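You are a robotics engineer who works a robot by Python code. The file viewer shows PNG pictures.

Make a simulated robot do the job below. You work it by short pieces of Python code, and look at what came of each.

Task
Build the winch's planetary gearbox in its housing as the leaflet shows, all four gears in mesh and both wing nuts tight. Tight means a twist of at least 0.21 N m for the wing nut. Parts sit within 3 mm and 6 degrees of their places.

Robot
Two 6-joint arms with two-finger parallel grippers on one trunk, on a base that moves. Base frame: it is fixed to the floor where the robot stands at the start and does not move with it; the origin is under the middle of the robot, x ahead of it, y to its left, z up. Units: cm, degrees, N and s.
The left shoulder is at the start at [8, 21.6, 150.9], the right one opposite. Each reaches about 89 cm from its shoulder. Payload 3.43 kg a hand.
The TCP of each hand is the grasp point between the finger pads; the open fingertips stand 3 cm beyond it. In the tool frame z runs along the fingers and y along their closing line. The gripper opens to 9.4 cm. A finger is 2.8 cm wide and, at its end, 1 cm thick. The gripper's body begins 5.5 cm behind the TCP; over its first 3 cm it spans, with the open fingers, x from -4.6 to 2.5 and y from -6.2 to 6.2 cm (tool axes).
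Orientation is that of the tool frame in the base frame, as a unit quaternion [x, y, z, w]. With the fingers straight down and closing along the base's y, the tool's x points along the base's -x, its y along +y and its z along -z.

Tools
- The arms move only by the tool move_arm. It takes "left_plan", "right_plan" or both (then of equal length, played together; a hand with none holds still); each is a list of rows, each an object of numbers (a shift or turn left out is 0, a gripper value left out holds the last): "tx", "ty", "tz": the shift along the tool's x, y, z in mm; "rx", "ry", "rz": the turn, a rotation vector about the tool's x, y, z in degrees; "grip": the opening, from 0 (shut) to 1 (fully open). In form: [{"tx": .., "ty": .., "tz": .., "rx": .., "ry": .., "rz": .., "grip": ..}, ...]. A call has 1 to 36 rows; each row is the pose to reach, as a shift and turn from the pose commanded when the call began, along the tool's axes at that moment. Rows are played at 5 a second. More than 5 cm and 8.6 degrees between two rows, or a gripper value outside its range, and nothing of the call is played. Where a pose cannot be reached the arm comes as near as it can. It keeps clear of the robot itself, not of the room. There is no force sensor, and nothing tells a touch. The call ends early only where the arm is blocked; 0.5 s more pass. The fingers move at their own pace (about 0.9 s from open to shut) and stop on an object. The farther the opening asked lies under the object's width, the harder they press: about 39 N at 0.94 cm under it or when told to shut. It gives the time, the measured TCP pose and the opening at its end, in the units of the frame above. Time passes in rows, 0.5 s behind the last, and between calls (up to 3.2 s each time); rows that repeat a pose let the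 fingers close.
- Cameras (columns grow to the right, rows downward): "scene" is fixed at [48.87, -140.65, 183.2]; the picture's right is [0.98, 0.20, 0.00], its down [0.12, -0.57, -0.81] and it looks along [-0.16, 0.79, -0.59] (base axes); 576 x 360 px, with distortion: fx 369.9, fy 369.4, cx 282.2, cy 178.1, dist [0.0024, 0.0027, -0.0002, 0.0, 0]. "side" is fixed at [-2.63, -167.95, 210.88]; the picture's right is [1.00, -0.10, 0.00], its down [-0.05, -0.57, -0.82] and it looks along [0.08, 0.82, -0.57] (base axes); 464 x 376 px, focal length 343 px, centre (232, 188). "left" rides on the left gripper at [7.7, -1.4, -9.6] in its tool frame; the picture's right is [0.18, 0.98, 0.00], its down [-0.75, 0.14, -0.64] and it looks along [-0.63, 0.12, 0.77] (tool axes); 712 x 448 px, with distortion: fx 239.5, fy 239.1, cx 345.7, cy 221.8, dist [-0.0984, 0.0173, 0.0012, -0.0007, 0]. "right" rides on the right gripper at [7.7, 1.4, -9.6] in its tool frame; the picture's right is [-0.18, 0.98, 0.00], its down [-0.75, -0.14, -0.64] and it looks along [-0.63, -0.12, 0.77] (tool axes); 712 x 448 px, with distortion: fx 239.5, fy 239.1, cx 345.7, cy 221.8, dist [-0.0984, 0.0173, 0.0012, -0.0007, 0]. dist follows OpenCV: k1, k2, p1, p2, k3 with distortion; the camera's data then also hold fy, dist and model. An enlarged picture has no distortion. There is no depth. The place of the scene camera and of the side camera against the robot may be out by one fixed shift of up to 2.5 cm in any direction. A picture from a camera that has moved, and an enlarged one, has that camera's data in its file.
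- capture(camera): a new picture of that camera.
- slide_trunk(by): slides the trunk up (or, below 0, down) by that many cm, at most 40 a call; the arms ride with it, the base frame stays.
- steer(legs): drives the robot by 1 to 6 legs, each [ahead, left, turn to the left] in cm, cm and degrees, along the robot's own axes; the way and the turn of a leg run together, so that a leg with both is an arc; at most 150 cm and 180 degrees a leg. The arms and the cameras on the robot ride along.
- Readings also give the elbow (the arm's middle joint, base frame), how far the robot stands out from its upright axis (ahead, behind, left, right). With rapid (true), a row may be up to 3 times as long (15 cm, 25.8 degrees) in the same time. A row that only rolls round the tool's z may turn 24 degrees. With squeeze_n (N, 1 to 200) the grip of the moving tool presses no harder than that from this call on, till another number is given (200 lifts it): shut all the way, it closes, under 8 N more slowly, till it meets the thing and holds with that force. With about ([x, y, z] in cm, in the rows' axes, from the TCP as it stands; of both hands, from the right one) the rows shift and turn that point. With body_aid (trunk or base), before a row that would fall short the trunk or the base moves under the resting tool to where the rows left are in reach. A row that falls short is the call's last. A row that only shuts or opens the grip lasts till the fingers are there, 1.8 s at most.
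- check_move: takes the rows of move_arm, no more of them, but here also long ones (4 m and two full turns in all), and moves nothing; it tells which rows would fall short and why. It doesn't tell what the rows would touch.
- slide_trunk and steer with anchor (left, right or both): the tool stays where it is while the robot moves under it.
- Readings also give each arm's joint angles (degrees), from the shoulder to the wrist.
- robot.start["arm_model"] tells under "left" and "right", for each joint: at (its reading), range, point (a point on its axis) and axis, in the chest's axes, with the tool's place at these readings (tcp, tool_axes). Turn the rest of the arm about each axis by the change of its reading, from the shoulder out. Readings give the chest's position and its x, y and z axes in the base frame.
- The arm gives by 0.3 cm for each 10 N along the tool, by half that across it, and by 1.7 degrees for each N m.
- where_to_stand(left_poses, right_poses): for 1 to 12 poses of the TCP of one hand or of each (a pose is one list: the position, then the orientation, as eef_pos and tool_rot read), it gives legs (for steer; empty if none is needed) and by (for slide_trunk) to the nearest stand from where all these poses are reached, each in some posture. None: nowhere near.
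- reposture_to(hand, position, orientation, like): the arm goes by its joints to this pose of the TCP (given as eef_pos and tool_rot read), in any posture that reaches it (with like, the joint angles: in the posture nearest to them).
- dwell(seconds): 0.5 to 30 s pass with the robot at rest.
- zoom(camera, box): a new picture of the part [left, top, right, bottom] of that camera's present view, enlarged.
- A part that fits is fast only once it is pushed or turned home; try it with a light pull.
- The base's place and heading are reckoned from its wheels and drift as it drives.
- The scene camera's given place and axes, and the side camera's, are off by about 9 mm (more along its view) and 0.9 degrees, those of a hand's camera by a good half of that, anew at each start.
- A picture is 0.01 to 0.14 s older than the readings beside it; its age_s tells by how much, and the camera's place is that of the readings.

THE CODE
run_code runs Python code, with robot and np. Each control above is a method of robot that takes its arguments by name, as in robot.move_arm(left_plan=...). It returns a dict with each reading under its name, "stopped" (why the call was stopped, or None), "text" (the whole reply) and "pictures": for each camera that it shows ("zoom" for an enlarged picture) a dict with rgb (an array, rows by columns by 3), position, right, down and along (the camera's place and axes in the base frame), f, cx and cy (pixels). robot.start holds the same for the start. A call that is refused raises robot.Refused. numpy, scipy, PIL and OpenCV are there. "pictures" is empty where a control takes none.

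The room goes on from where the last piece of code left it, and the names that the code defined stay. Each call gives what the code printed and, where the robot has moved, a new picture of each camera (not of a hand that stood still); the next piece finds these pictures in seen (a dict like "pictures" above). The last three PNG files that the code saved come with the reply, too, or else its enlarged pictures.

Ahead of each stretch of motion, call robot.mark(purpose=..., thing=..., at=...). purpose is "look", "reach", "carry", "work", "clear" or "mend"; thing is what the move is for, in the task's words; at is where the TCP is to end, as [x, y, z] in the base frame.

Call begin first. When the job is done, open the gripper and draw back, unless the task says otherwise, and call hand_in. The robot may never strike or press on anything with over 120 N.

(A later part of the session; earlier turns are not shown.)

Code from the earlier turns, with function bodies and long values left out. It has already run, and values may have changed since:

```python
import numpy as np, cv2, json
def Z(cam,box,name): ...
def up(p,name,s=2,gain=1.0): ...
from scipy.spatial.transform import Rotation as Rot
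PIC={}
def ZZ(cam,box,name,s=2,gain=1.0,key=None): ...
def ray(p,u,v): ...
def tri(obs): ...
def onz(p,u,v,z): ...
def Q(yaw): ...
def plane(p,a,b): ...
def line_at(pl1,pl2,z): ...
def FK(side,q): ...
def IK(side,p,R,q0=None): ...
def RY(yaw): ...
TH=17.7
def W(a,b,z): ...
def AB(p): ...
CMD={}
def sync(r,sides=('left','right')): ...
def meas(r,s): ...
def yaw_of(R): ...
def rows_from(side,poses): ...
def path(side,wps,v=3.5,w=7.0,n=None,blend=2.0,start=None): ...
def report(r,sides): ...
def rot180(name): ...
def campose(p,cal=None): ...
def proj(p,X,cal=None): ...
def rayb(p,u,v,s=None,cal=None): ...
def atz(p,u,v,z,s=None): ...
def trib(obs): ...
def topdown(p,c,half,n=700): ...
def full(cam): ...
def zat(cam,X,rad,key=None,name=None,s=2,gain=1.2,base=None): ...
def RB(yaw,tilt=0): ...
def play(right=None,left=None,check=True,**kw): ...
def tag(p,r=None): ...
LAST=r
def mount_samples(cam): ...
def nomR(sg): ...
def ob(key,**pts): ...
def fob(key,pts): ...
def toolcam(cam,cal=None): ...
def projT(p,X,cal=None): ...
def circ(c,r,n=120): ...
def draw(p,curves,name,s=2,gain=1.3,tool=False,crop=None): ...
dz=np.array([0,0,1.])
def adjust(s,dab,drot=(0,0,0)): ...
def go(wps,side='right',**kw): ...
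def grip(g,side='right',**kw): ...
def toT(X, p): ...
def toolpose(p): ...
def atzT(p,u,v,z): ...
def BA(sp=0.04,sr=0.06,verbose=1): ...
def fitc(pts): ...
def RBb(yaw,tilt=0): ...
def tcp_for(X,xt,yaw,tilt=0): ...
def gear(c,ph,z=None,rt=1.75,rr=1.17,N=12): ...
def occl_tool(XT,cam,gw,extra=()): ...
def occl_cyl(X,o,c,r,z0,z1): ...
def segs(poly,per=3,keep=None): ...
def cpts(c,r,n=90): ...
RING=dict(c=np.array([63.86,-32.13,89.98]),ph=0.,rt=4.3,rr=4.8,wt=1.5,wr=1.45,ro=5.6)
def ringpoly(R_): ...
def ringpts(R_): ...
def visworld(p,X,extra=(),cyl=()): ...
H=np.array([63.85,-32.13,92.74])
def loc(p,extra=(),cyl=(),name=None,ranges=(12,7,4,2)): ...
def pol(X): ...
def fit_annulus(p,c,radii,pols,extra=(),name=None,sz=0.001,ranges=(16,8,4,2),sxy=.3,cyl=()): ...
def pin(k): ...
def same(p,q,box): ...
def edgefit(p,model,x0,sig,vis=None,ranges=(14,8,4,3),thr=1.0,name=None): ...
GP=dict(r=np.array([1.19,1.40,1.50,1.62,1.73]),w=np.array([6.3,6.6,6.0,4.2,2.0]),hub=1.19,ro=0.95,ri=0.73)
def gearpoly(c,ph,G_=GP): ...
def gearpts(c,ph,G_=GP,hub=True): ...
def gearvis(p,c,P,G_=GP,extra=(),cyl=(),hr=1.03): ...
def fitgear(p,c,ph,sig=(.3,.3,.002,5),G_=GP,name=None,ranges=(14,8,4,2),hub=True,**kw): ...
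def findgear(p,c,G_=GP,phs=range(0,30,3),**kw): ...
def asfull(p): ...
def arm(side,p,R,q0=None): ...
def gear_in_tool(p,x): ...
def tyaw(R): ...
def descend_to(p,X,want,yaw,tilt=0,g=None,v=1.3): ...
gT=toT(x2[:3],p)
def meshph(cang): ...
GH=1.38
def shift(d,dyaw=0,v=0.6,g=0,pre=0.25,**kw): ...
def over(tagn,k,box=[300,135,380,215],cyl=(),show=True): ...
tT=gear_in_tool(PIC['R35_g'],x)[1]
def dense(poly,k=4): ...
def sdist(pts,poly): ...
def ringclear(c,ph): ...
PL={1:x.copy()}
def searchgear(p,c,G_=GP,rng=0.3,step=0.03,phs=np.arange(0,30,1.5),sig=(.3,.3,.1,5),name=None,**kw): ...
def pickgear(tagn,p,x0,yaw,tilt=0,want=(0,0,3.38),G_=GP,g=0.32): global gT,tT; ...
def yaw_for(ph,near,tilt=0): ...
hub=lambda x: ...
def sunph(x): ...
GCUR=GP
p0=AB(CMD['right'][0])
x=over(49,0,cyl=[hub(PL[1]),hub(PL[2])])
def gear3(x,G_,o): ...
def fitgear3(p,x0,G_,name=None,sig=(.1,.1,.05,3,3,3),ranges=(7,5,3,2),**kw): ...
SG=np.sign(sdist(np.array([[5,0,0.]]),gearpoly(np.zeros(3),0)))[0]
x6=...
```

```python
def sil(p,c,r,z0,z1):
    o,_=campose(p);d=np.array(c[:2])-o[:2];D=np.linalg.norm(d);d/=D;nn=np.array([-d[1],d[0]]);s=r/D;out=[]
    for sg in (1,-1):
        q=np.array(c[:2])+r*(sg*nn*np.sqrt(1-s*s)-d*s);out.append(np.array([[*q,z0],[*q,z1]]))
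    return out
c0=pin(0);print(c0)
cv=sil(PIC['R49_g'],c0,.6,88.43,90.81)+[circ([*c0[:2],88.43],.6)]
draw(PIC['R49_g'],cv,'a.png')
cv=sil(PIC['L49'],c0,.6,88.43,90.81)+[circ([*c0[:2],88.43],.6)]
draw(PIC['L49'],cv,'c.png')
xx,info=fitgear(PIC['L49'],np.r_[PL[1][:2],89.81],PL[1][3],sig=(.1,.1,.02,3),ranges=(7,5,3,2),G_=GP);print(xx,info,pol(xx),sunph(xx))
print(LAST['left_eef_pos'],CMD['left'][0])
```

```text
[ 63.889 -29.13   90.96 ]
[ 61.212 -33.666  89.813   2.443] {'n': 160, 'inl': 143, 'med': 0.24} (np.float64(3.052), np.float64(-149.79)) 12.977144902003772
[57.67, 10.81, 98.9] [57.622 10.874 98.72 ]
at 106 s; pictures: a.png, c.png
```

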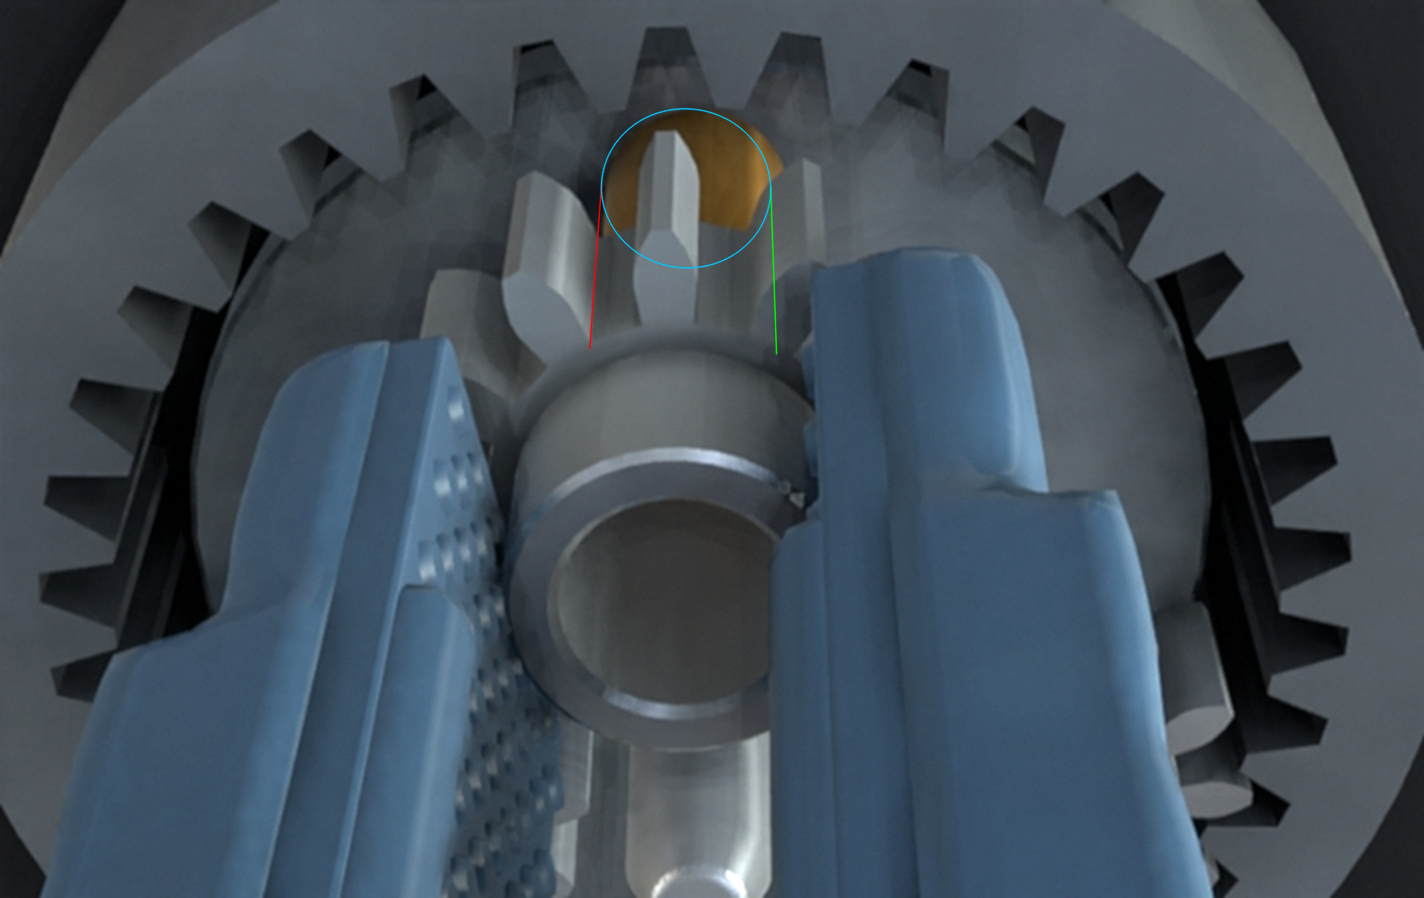

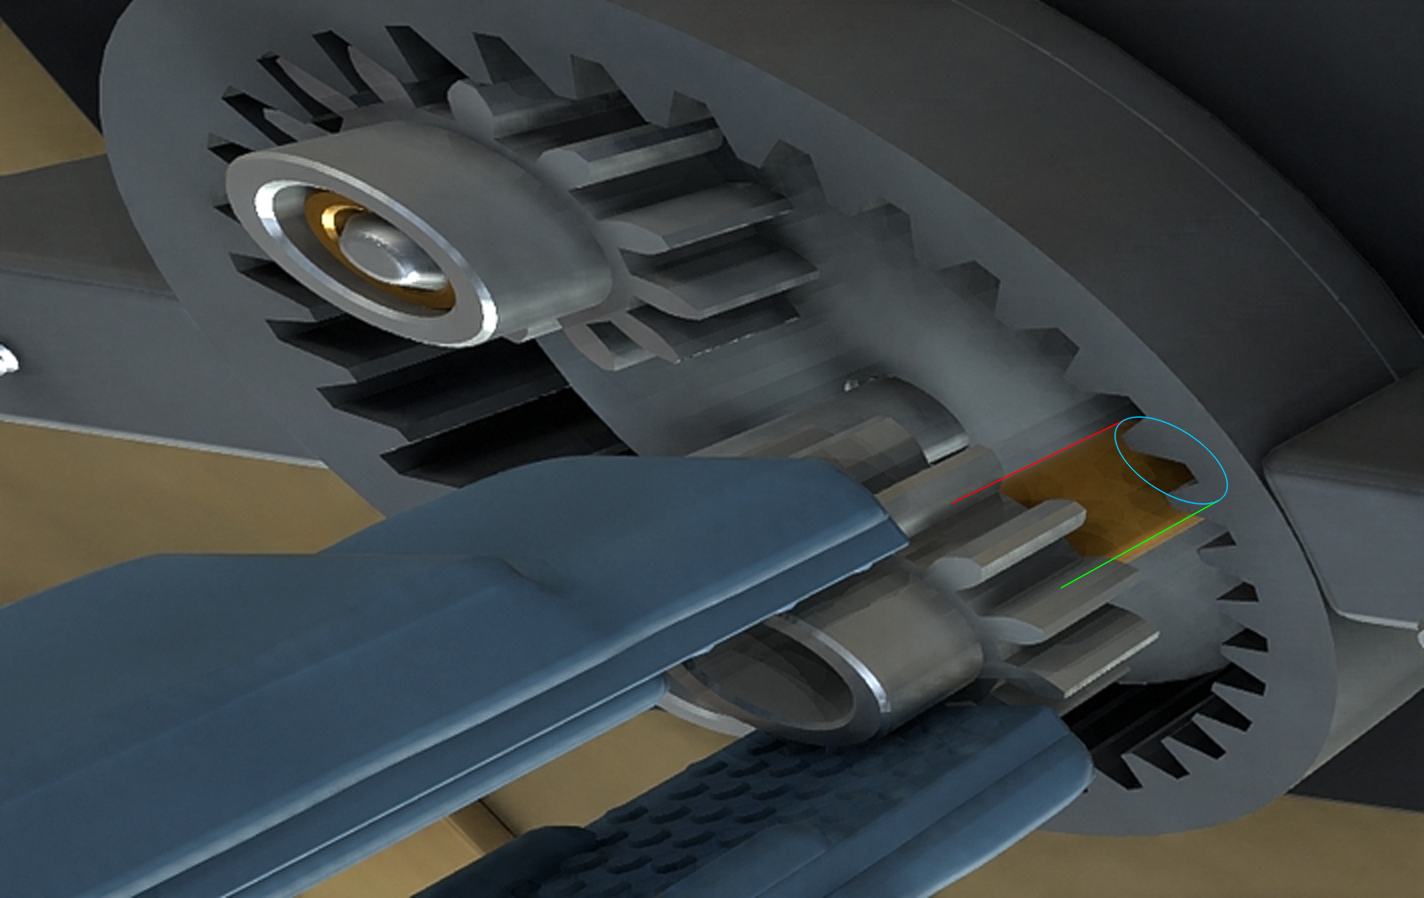

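```python
def botc(x6): return x6[:3]-Rot.from_rotvec(np.radians([x6[4],x6[5],0])).apply([0,0,GH])
def gmove(piv,d,rv=(0,0,0),v=0.5,pre=0.25,g=0,**kw):
    """turn the hand by rv (bench axes, deg) about bench point piv and shift by d; sideways part first"""
    p0,R0=CMD['right'];p0=AB(p0);d=np.array(d,float);Rr=Rot.from_rotvec(np.radians(rv)).as_matrix()
    Rw=Rot.from_euler('z',TH if abs(TH)>1 else np.degrees(TH),degrees=True).as_matrix();R1=Rw@Rr@Rw.T@R0
    p1=piv+Rr@(p0-piv)
    return play(right=path('right',[(W(*(p1+d*[1,1,pre])),R1,g),(W(*(p1+d)),R1,g)],v=v,w=2,blend=0.2),**kw)
def over3(tagn,x0=None,cyl=(),box=[300,135,380,215],show=True):
    global gT,tT,tilt6
    p=tag(dict(robot.zoom(camera='right',box=box)['pictures']['zoom'],cam='right',s=2));PIC['R%s_g'%tagn]=p
    q=tag(zat('right',RING['c'],6,'R%s_h'%tagn));loc(q,extra=[((gT[0]-1.8,-1.8,gT[2]-1.3),(gT[0]+1.8,1.8,gT[2]+1.4))],cyl=cyl)
    l=tag(zat('left',H+dz*-1.5,5.5,'L%s'%tagn));loc(l,ranges=(16,12,7,4,2))
    P,R=toolpose(p);t=R@tT;c=P+R@gT;ax=R@aT
    x6,info=fitgear3(p,np.r_[c,np.degrees(np.arctan2(t[1],t[0])),-np.degrees(ax[1]),np.degrees(ax[0])],GCUR,sig=(.05,.05,.02,1.5,2,2),ranges=(5,3,2))
    x6[3]%=30;b=botc(x6);print('gear',x6,info,'in tool',toT(x6[:3],p),'true-cmd',P-AB(CMD['right'][0]))
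    Rg=Rot.from_rotvec(np.radians([x6[4],x6[5],0])).as_matrix();tf=lambda Q_:Q_@Rg.T+x6[:3];z0=np.zeros(3)
    cv=[tf(gearpoly(z0,x6[3])),tf(gearpoly(-GH*dz,x6[3])),tf(circ(GCUR['hub']*dz,GCUR['ro']))]
    if show: draw(p,cv[:2]+[ringpoly(RING)],'a.png');draw(l,cv,'c.png')
    rr,an=pol(b);print('bottom',b,'polar',rr,an,'phase',round(x6[3],2),'mesh phase',round(meshph(an),2),'sunph',round(sunph(np.r_[b,x6[3]]),2));return x6
def setheld(p,x6):
    global gT,tT,aT
    P,R=toolpose(p);gT=R.T@(x6[:3]-P);ph=np.radians(x6[3]);tT=R.T@np.array([np.cos(ph),np.sin(ph),0]);aT=R.T@Rot.from_rotvec(np.radians([x6[4],x6[5],0])).apply([0,0,1]);print(gT,tT,aT)
print(TH);setheld(PIC['R49_g'],x6)
b=botc(x6)
robot.mark(purpose='carry',thing='third planet gear',at=list(W(*(AB(CMD['right'][0])+[0,0,-2.5]))))
gmove(b,[0.025,0.085,-0.55],rv=(2.1,0.3,0.9),pre=0.0,v=0.35)
x6=over3(50,cyl=[hub(PL[1]),hub(PL[2])]);b=botc(x6)
print('ringclear',[(d,round(ringclear(b,x6[3]+d),3)) for d in (-3,-2,-1,0,1,2,3)])
```

```text
17.7
[-0.087 -0.015  3.31 ] [-0.142  0.99   0.01 ] [-0.008  0.002 -1.   ]
right t 107.6 ab [ 63.93 -29.    95.11] yaw -80.12 err [0.09 0.02 0.05] [ 0.14 -0.12 -0.04] grip 1.94 q [-41.4, 0.1, 0.0, 106.0, -0.8, -106.4, 121.8] chest 146.57 stop None
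loc right [-0.039 -0.026  0.002 -0.004 -0.008 -0.005] {'n': 151, 'inl': 150, 'med': 0.24}
loc left [ 0.096 -0.071  0.098 -0.047 -0.046 -0.009] {'n': 316, 'inl': 278, 'med': 0.3}
gear [ 63.86  -29.192  91.942   1.707  -0.318  -0.072] {'n': 88, 'inl': 80, 'med': 0.25} in tool [-0.083 -0.014  3.305] true-cmd [-0.    -0.043  0.185]
bottom [ 63.862 -29.2    90.562] polar 2.93 89.76 phase 1.71 mesh phase 0.3 sunph 12.81
ringclear [(-3, np.float64(0.005)), (-2, np.float64(0.031)), (-1, np.float64(0.034)), (0, np.float64(0.008)), (1, np.float64(-0.017)), (2, np.float64(-0.043)), (3, np.float64(-0.068))]
at 108 s; pictures: scene, right, side, a.png, c.png
```

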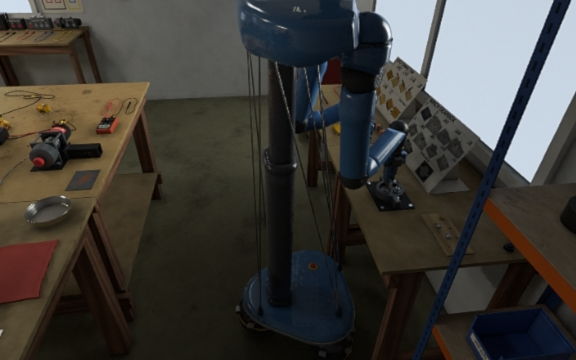

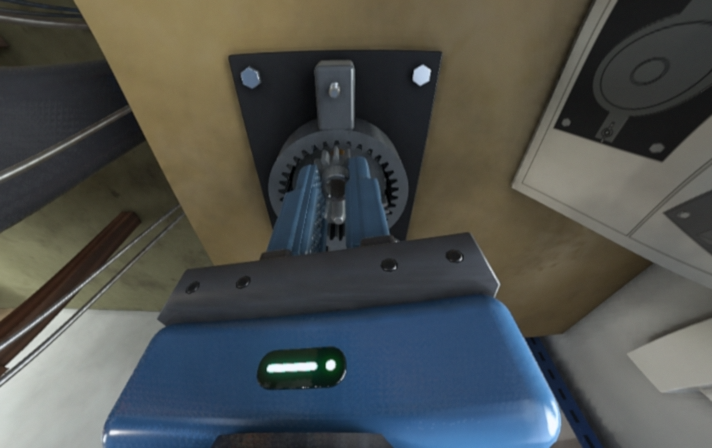

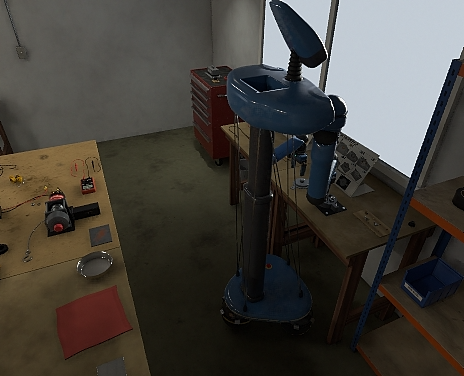

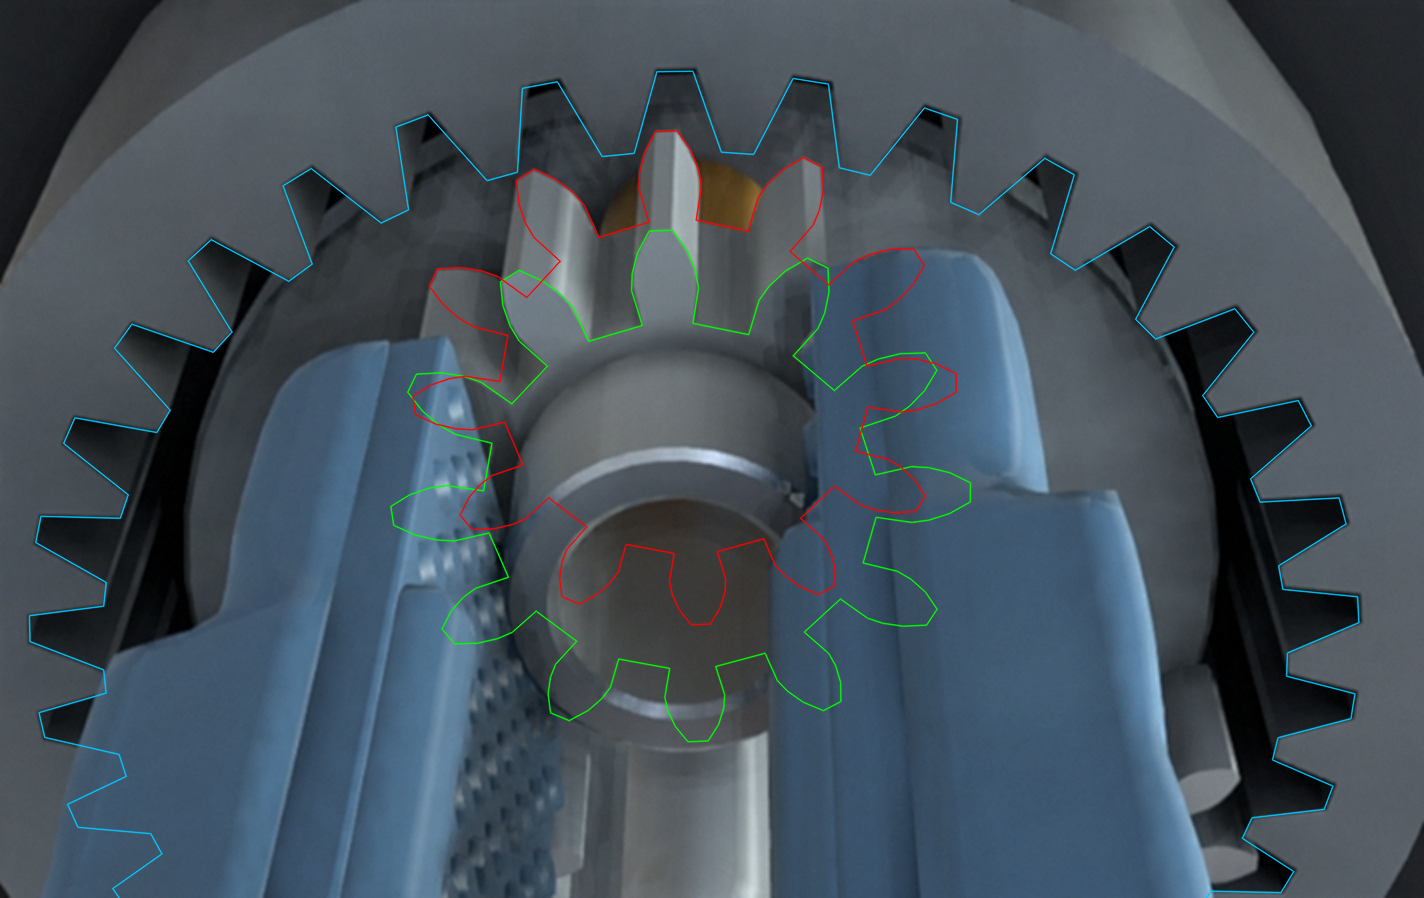

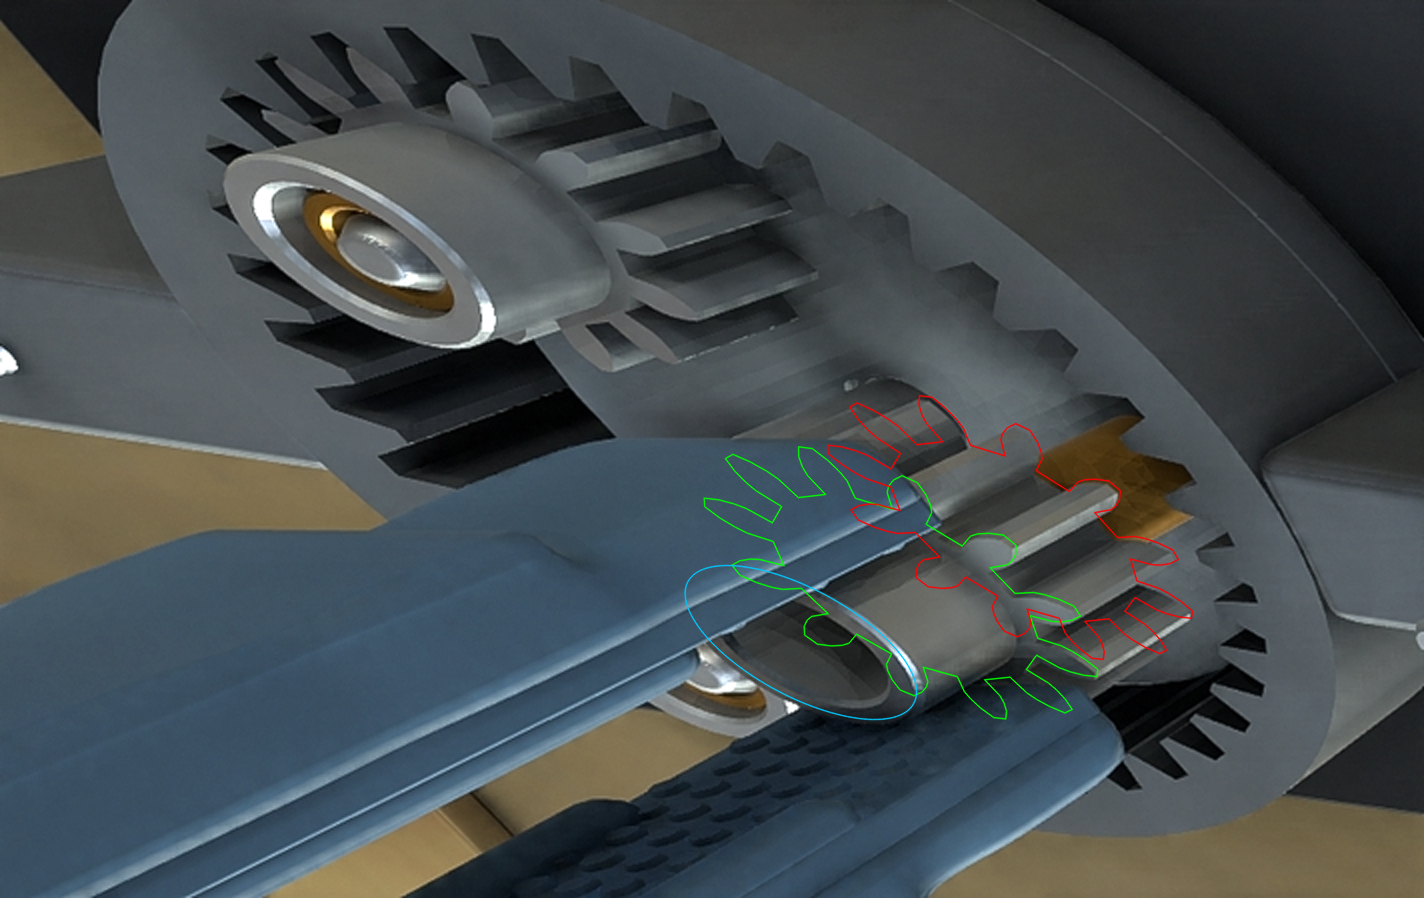

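```python
gmove(b,[0.035,0.025,-0.45],rv=(0,0,-0.3),pre=0.3,v=0.35)
x6=over3(51,cyl=[hub(PL[1]),hub(PL[2])],show=False);b=botc(x6)
rc=[(d,round(ringclear(b,x6[3]+d),3)) for d in (-3,-2,-1,0,1,2,3)];print('ringclear',rc)
```

```text
right t 108.4 ab [ 63.87 -29.1   94.74] yaw -80.12 err [-0.01 -0.1   0.13] [ 0.2  -0.02  0.26] grip 1.94 q [-41.4, 0.1, 0.0, 105.2, -0.8, -105.5, 121.8] chest 146.57 stop None
loc right [-0.064 -0.077  0.029 -0.008 -0.006 -0.005] {'n': 115, 'inl': 113, 'med': 0.25}
loc left [ 0.095 -0.075  0.102 -0.048 -0.041 -0.006] {'n': 303, 'inl': 260, 'med': 0.27}
gear [ 63.934 -29.161  91.459   1.66   -0.03   -0.061] {'n': 92, 'inl': 83, 'med': 0.23} in tool [-0.083 -0.015  3.305] true-cmd [ 0.039 -0.046  0.152]
bottom [ 63.935 -29.162  90.079] polar 2.969 88.36 phase 1.66 mesh phase 3.1 sunph 10.06
ringclear [(-3, np.float64(-0.077)), (-2, np.float64(-0.051)), (-1, np.float64(-0.027)), (0, np.float64(-0.003)), (1, np.float64(0.021)), (2, np.float64(0.017)), (3, np.float64(-0.009))]
at 108 s; pictures: scene, right, side, 423_zoom.png, 425_zoom.png, 427_zoom.png
```

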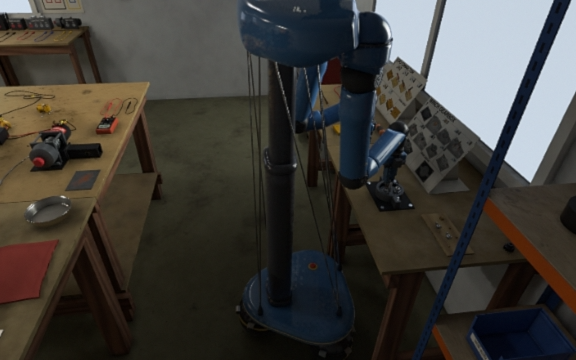

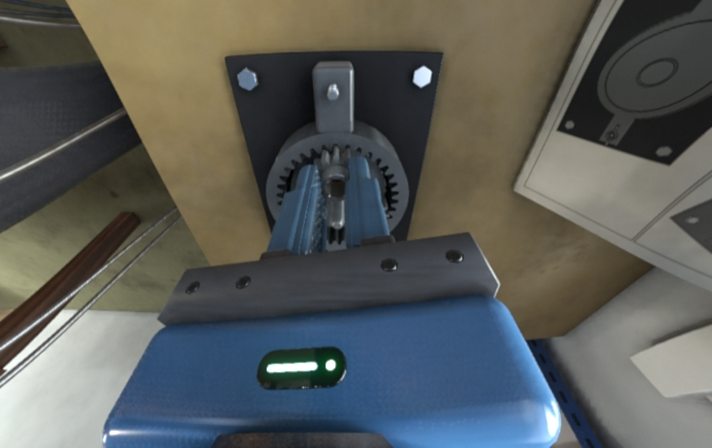

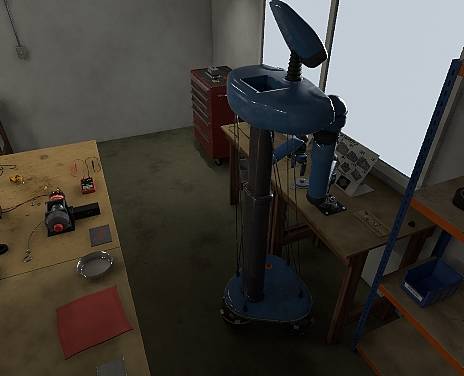

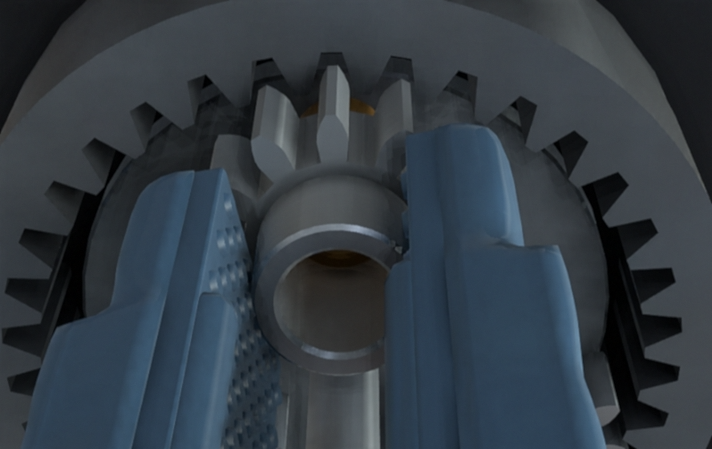

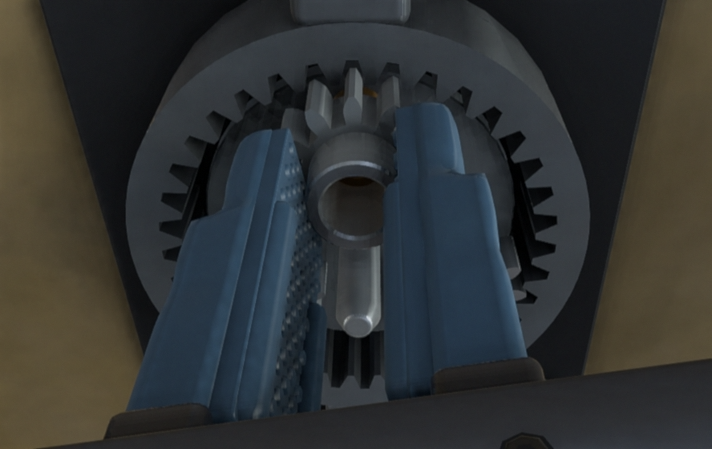

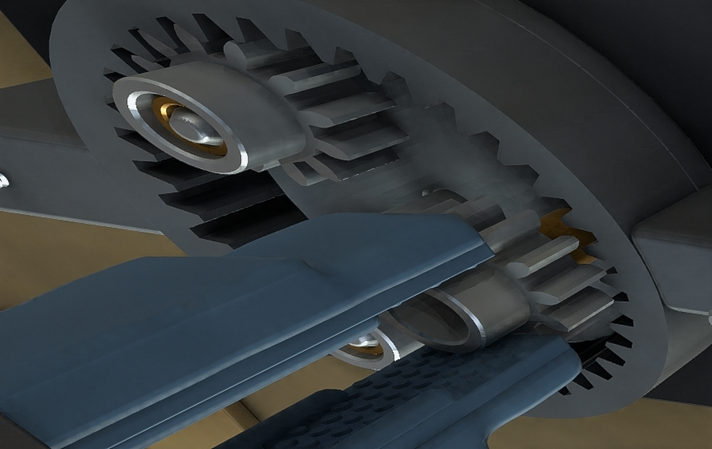

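```python
gmove(b,[-0.02,0.0,-0.55],rv=(0,0,0.5),pre=0.05,v=0.35)
x6=over3(52,cyl=[hub(PL[1]),hub(PL[2])],show=False);b=botc(x6)
print('ringclear',[(d,round(ringclear(b,x6[3]+d),3)) for d in (-2,-1,0,1,2)])
if b[2]<89.68:
    gmove(b,[np.clip(63.90-b[0],-.03,.03),np.clip(-29.13-b[1],-.03,.03),88.47-b[2]],rv=(0,0,-0.3),pre=0.5,v=0.4)
    x6=over3(53,cyl=[hub(PL[1]),hub(PL[2])]);b=botc(x6)
```

```text
right t 109.5 ab [ 63.91 -29.09  94.11] yaw -80.12 err [ 0.06 -0.09  0.05] [ 0.14 -0.12 -0.24] grip 1.94 q [-41.4, -0.1, 0.0, 104.3, -0.7, -104.5, 121.9] chest 146.57 stop None
loc right [ 0.032  0.065 -0.009  0.001 -0.002  0.008] {'n': 130, 'inl': 126, 'med': 0.25}
loc left [ 0.096 -0.082  0.097 -0.047 -0.039 -0.008] {'n': 304, 'inl': 266, 'med': 0.38}
gear [ 63.876 -29.176  90.889   1.564  -0.248  -0.107] {'n': 89, 'inl': 79, 'med': 0.28} in tool [-0.085 -0.016  3.305] true-cmd [ 0.    -0.053  0.133]
bottom [ 63.879 -29.182  89.509] polar 2.948 89.45 phase 1.56 mesh phase 0.92 sunph 12.34
ringclear [(-2, np.float64(0.006)), (-1, np.float64(0.03)), (0, np.float64(0.022)), (1, np.float64(-0.003)), (2, np.float64(-0.029))]
right t 110.8 ab [ 63.99 -28.89  93.08] yaw -80.22 err [0.11 0.08 0.06] [ 0.2  -0.02 -0.03] grip 1.94 q [-41.4, -0.2, 0.0, 102.6, -0.7, -102.7, 121.9] chest 146.58 stop None
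loc right [-0.013  0.01   0.04  -0.004  0.003  0.003] {'n': 99, 'inl': 96, 'med': 0.22}
loc left [ 0.095 -0.064  0.103 -0.046 -0.039 -0.012] {'n': 287, 'inl': 244, 'med': 0.3}
gear [ 63.95  -29.144  89.886   1.691  -0.256  -0.129] {'n': 69, 'inl': 65, 'med': 0.26} in tool [-0.081 -0.011  3.299] true-cmd [ 0.046 -0.056  0.163]
bottom [ 63.953 -29.151  88.506] polar 2.981 88.01 phase 1.69 mesh phase 3.8 sunph 9.33
at 111 s; pictures: scene, right, side, a.png, c.png
```

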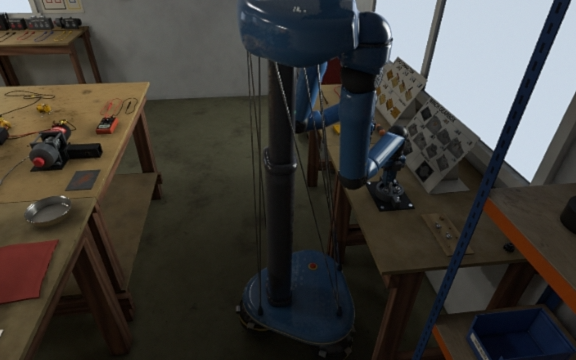

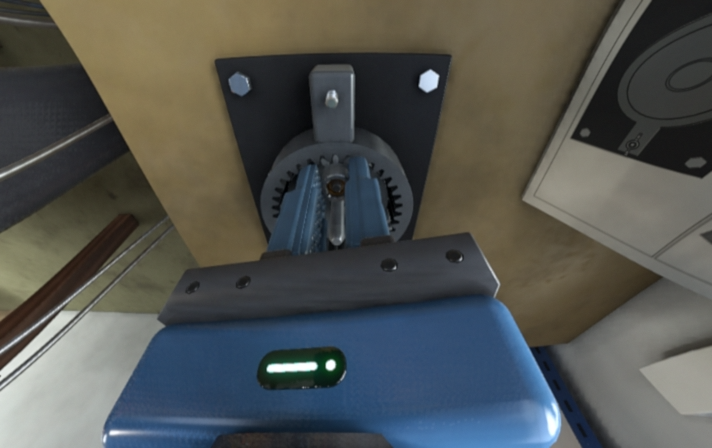

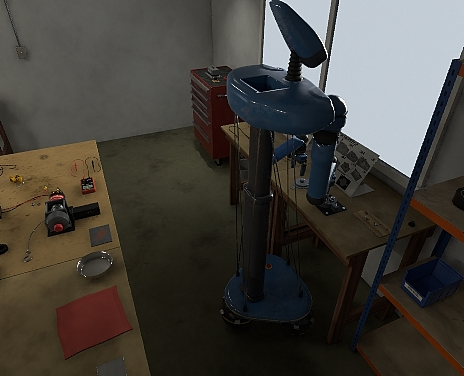

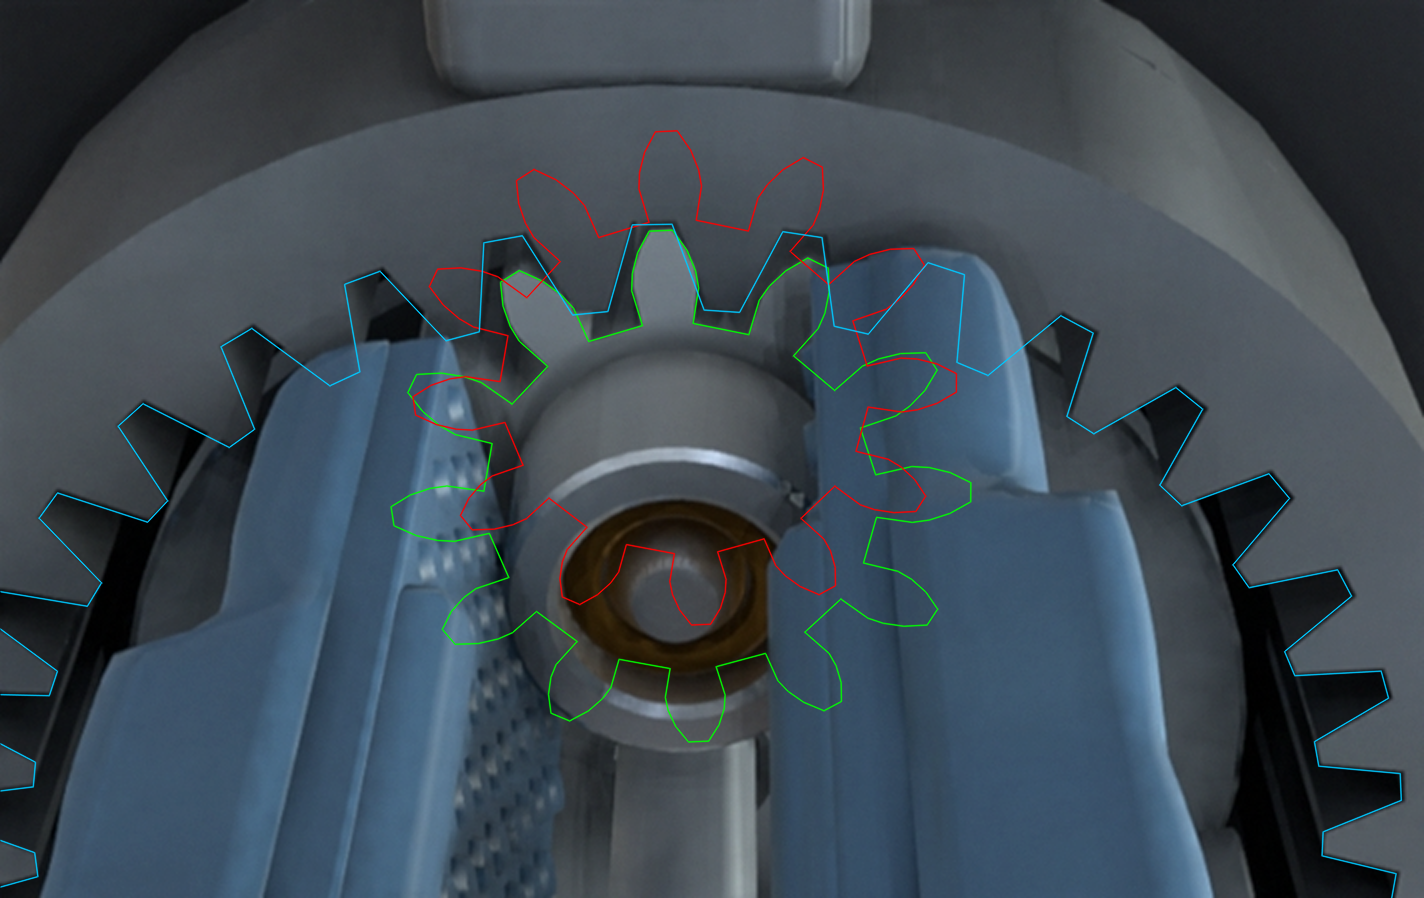

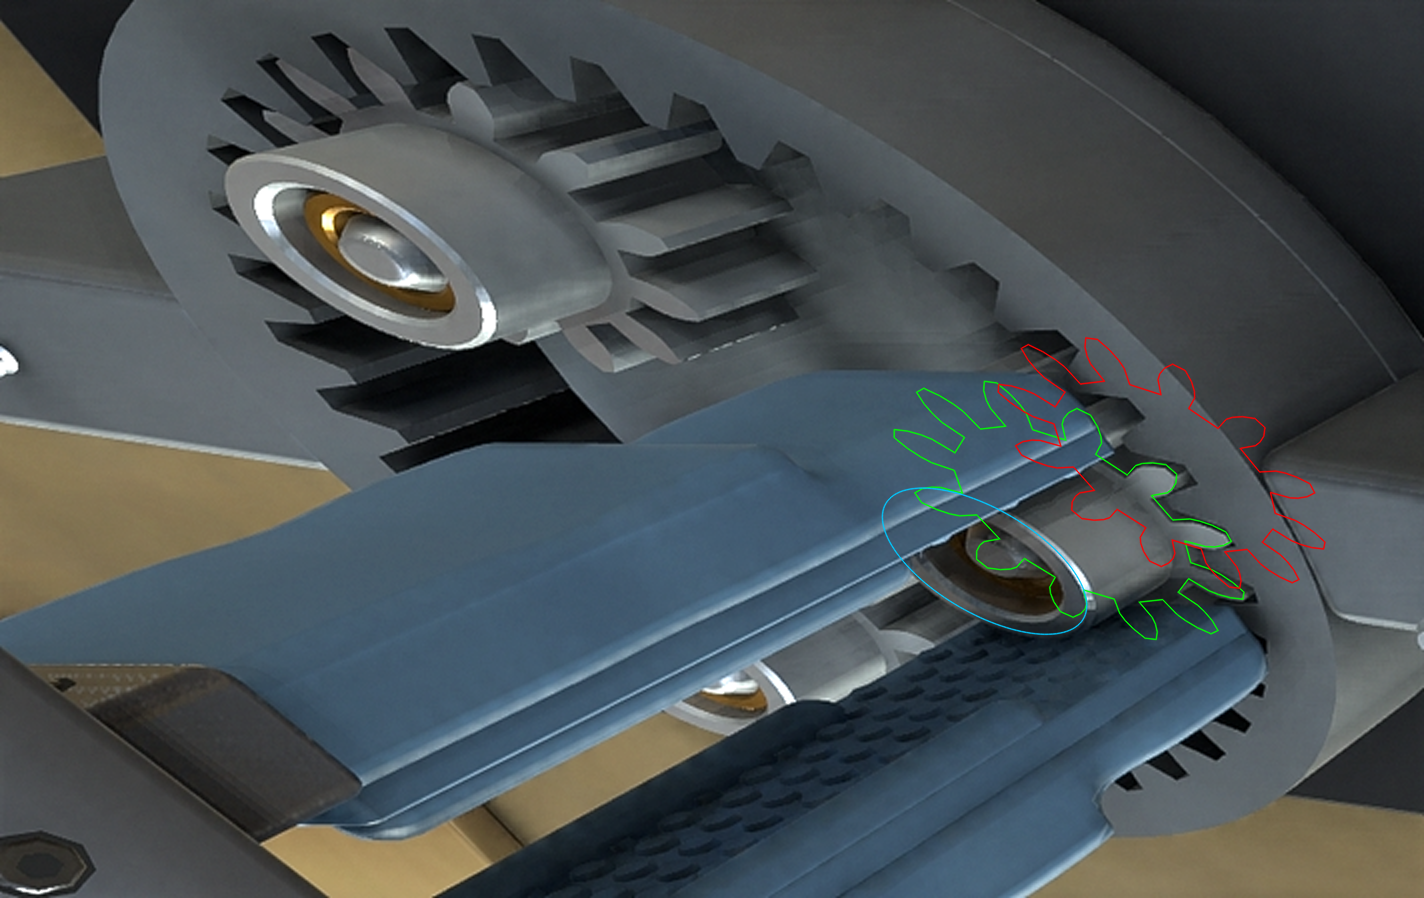

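```python
print([k for k in PIC if k[1:3] in ('41','42','43','44','40','39','38')])
for k in ['R42_h','R43_h','R44_h','L44','L46','L53']:
    if k not in PIC: continue
    out=[]
    for z in (89.75,89.81,89.87):
        p=PIC[k];o,_=campose(p);c=np.array([61.23,-33.66,89.81]);c=c+(o-c)*(z-c[2])/(o[2]-c[2])
        xx,info=fitgear(p,c,2.5,sig=(.2,.2,.0005,3),ranges=(7,5,3,2),G_=GP,name='a.png' if k=='R44_h' else None);out.append(xx)
        print(k,xx,info,pol(xx),round(sunph(xx),2))
```

```text
['R38_g', 'R38_h', 'L38', 'R39_g', 'R39_h', 'L39', 'R40_g', 'L40', 'R41_a', 'R41_b', 'R42_g', 'R42_h', 'L42', 'R43_g', 'R43_h', 'L43', 'R44_g', 'R44_h', 'L44']
R42_h [ 61.206 -33.65   89.75    2.584] {'n': 170, 'inl': 148, 'med': 0.3} (np.float64(3.05), np.float64(-150.1)) 12.22
R42_h [ 61.206 -33.63   89.81    2.607] {'n': 172, 'inl': 152, 'med': 0.27} (np.float64(3.04), np.float64(-150.43)) 11.53
R42_h [ 61.205 -33.61   89.87    2.59 ] {'n': 171, 'inl': 154, 'med': 0.26} (np.float64(3.031), np.float64(-150.76)) 10.89
R43_h [ 61.209 -33.653  89.75    2.601] {'n': 164, 'inl': 144, 'med': 0.3} (np.float64(3.049), np.float64(-150.03)) 12.34
R43_h [ 61.208 -33.632  89.81    2.616] {'n': 164, 'inl': 148, 'med': 0.27} (np.float64(3.039), np.float64(-150.39)) 11.6
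R43_h [ 61.207 -33.61   89.87    2.642] {'n': 164, 'inl': 147, 'med': 0.25} (np.float64(3.029), np.float64(-150.75)) 10.86
R44_h [ 61.208 -33.651  89.75    2.544] {'n': 163, 'inl': 141, 'med': 0.27} (np.float64(3.049), np.float64(-150.07)) 12.32
R44_h [ 61.207 -33.628  89.81    2.531] {'n': 164, 'inl': 151, 'med': 0.27} (np.float64(3.038), np.float64(-150.46)) 11.55
R44_h [ 61.207 -33.604  89.87    2.561] {'n': 163, 'inl': 150, 'med': 0.28} (np.float64(3.027), np.float64(-150.85)) 10.74
L44 [ 61.269 -33.752  89.75    2.72 ] {'n': 159, 'inl': 151, 'med': 0.25} (np.float64(3.048), np.float64(-147.86)) 16.56
L44 [ 61.236 -33.667  89.81    2.773] {'n': 159, 'inl': 150, 'med': 0.25} (np.float64(3.032), np.float64(-149.55)) 13.13
L44 [ 61.202 -33.582  89.87    2.81 ] {'n': 160, 'inl': 148, 'med': 0.25} (np.float64(3.02), np.float64(-151.26)) 9.67
L46 [ 61.265 -33.758  89.75    2.624] {'n': 159, 'inl': 151, 'med': 0.24} (np.float64(3.055), np.float64(-147.79)) 16.8
L46 [ 61.232 -33.675  89.81    2.652] {'n': 157, 'inl': 150, 'med': 0.24} (np.float64(3.04), np.float64(-149.46)) 13.43
L46 [ 61.197 -33.591  89.87    2.65 ] {'n': 159, 'inl': 147, 'med': 0.25} (np.float64(3.028), np.float64(-151.16)) 10.03
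L53 [ 61.246 -33.755  89.75    2.359] {'n': 157, 'inl': 146, 'med': 0.25} (np.float64(3.069), np.float64(-148.02)) 16.6
L53 [ 61.213 -33.672  89.81    2.387] {'n': 159, 'inl': 147, 'med': 0.24} (np.float64(3.055), np.float64(-149.67)) 13.27
L53 [ 61.179 -33.589  89.87    2.359] {'n': 158, 'inl': 143, 'med': 0.25} (np.float64(3.044), np.float64(-151.36)) 9.92
at 111 s; pictures: a.png
```

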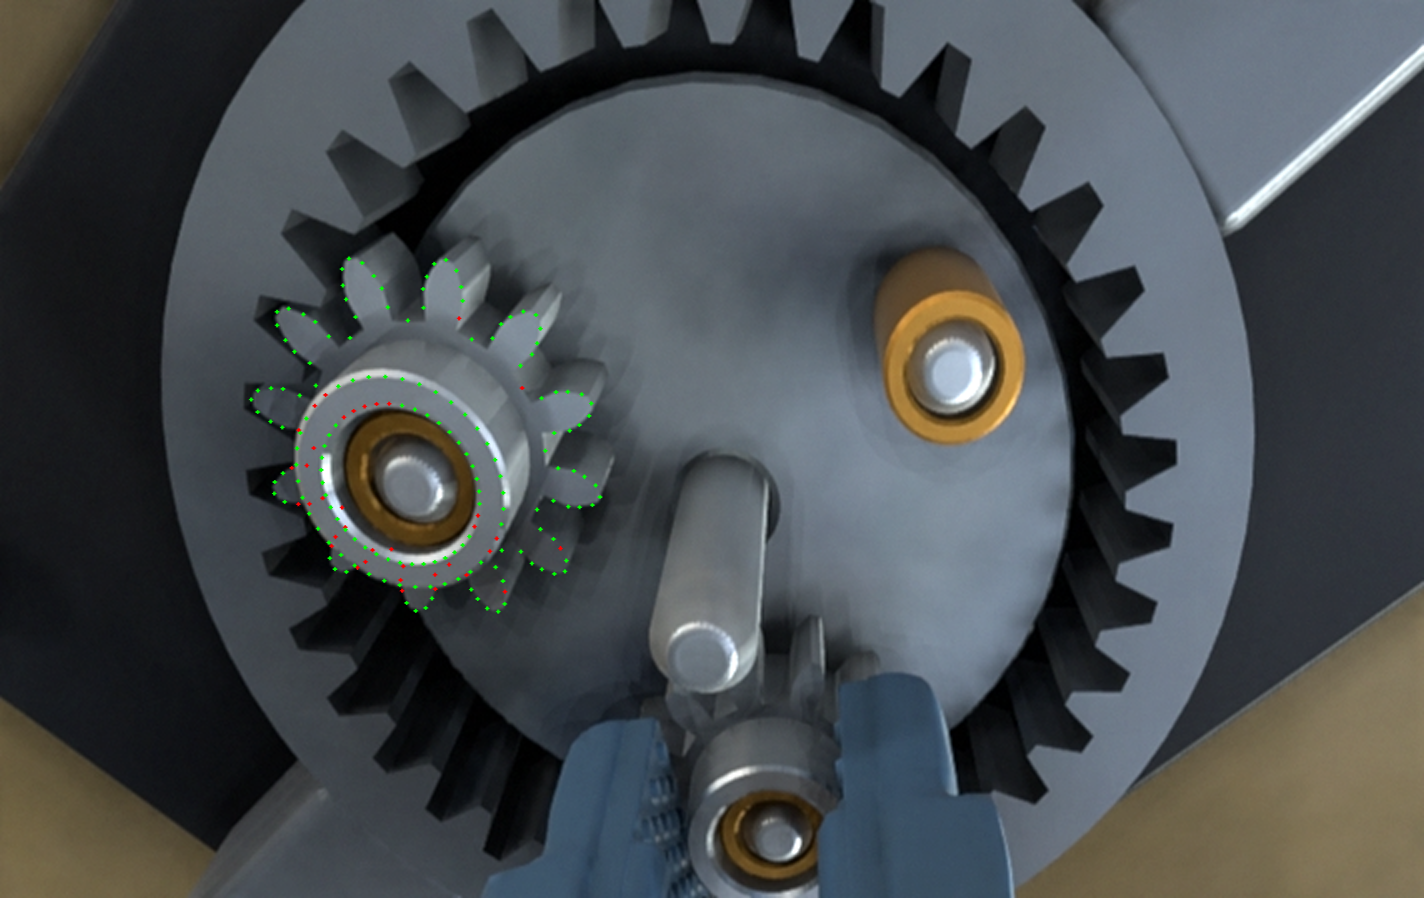

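```python
PL[1]=np.array([61.20,-33.615,89.85,2.4]);PL[2]=np.array([66.40,-33.69,89.85,0.7])
gmove(b,[-0.018,0.005,-0.04],pre=1,v=0.35)
x6=over3(54,cyl=[hub(PL[1]),hub(PL[2])],show=False);b=botc(x6)
```

```text
right t 111.3 ab [ 63.99 -28.89  93.06] yaw -80.22 err [0.12 0.07 0.08] [ 0.2  -0.02 -0.03] grip 1.94 q [-41.4, -0.2, 0.0, 102.6, -0.7, -102.7, 121.9] chest 146.57 stop None
loc right [-0.012  0.01   0.032 -0.003  0.003  0.003] {'n': 98, 'inl': 96, 'med': 0.23}
loc left [ 0.092 -0.068  0.107 -0.042 -0.036 -0.012] {'n': 289, 'inl': 251, 'med': 0.31}
gear [ 63.95  -29.147  89.856   1.662  -0.295  -0.099] {'n': 69, 'inl': 65, 'med': 0.25} in tool [-0.084 -0.013  3.302] true-cmd [ 0.065 -0.061  0.175]
bottom [ 63.952 -29.154  88.476] polar 2.978 88.03 phase 1.66 mesh phase 3.76 sunph 9.4
at 111 s; pictures: scene, side, 446_zoom.png, 448_zoom.png, 450_zoom.png
```

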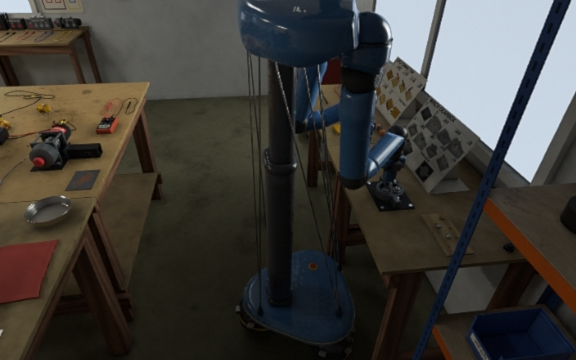

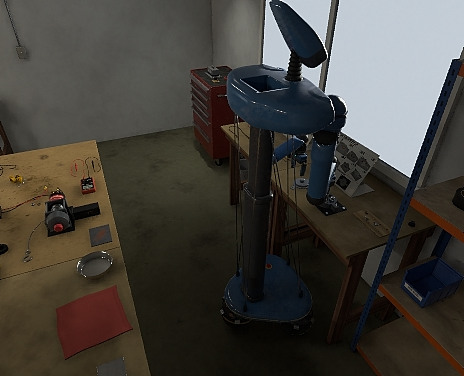

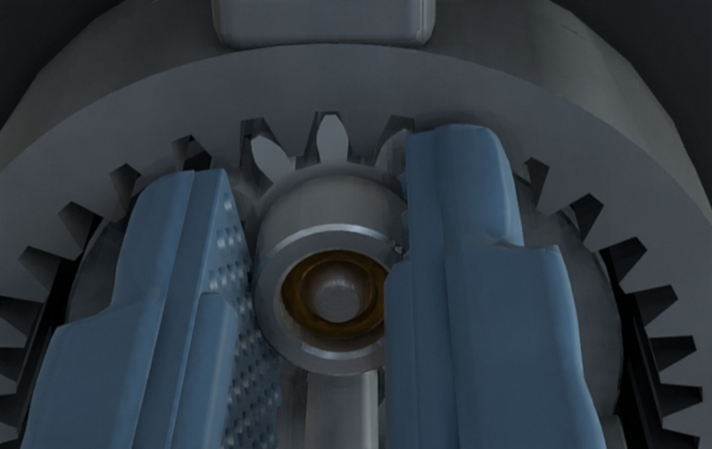

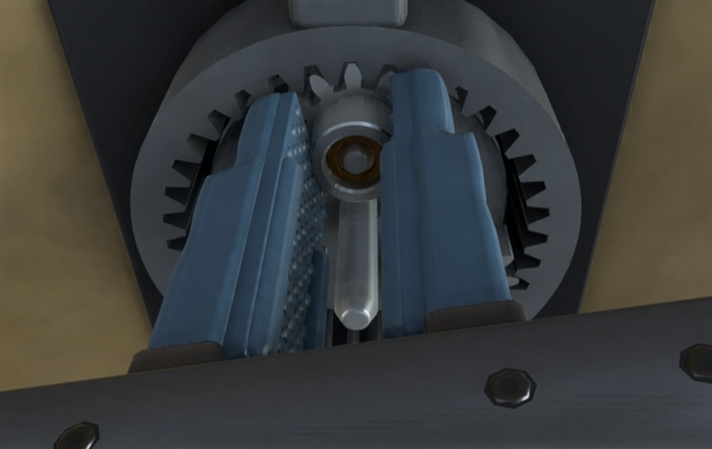

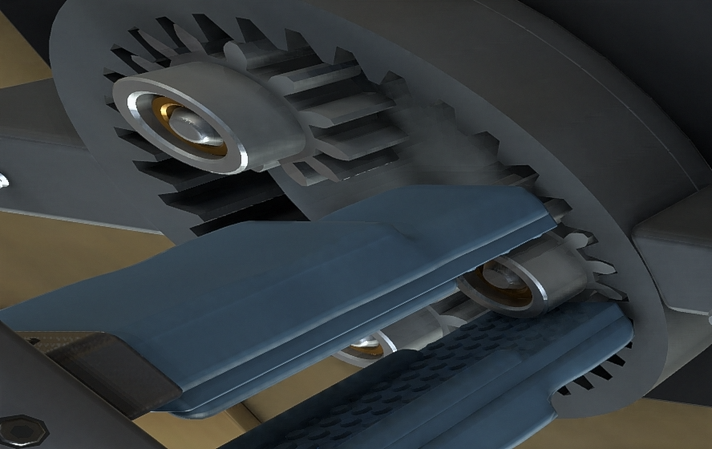

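```python
gmove(b,[-0.035,0.012,0],rv=(0,0,0.6),pre=1,v=0.35)
x6=over3(55,cyl=[hub(PL[1]),hub(PL[2])],show=False);b=botc(x6)
if 10<sunph(np.r_[b,x6[3]])<12.6:
    p0=AB(CMD['right'][0])
    robot.mark(purpose='clear',thing='third planet gear',at=list(W(p0[0],p0[1],97.3)))
    grip(0.27);PL[0]=x6[:4].copy()
    l=tag(zat('left',H+dz*-1.5,5.5,'L56','c.png'));loc(l,ranges=(16,12,7,4,2))
    q=tag(zat('right',RING['c'],6,'R56_h','a.png'));loc(q,cyl=[hub(PL[k]) for k in range(3)])
    xx,info=fitgear(q,PL[0][:3],PL[0][3],sig=(.1,.1,.005,3),ranges=(5,3,2));print(xx,info,pol(xx),sunph(xx))
```

```text
right t 112.0 ab [ 63.99 -28.99  93.14] yaw -79.7 err [ 0.16 -0.04  0.16] [ 0.3  -0.07 -0.12] grip 1.94 q [-41.4, -0.3, 0.0, 102.7, -0.7, -102.7, 121.4] chest 146.58 stop None
loc right [ 0.047 -0.033 -0.06  -0.003 -0.002  0.009] {'n': 94, 'inl': 91, 'med': 0.25}
loc left [ 0.101 -0.071  0.098 -0.054 -0.033 -0.011] {'n': 282, 'inl': 236, 'med': 0.46}
gear [ 63.911 -29.138  89.846   2.058  -0.045  -0.188] {'n': 70, 'inl': 66, 'med': 0.25} in tool [-0.082 -0.011  3.302] true-cmd [ 0.064 -0.072  0.166]
bottom [ 63.916 -29.139  88.466] polar 2.992 88.74 phase 2.06 mesh phase 2.34 sunph 10.42
right t 112.8 ab [ 64.   -28.98  93.12] yaw -79.7 err [ 0.18 -0.03  0.14] [ 0.3  -0.07 -0.12] grip 2.49 q [-41.4, -0.2, 0.0, 102.6, -0.7, -102.6, 121.4] chest 146.58 stop None
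loc left [ 0.094 -0.063  0.11  -0.044 -0.033 -0.002] {'n': 271, 'inl': 234, 'med': 0.44}
loc right [ 0.039 -0.035 -0.042 -0.002  0.001  0.007] {'n': 87, 'inl': 81, 'med': 0.29}
[ 63.903 -29.123  89.845   2.047] {'n': 99, 'inl': 89, 'med': 0.3} (np.float64(3.007), np.float64(88.98)) 10.912728887376915
at 113 s; pictures: scene, right, side, c.png, a.png
```

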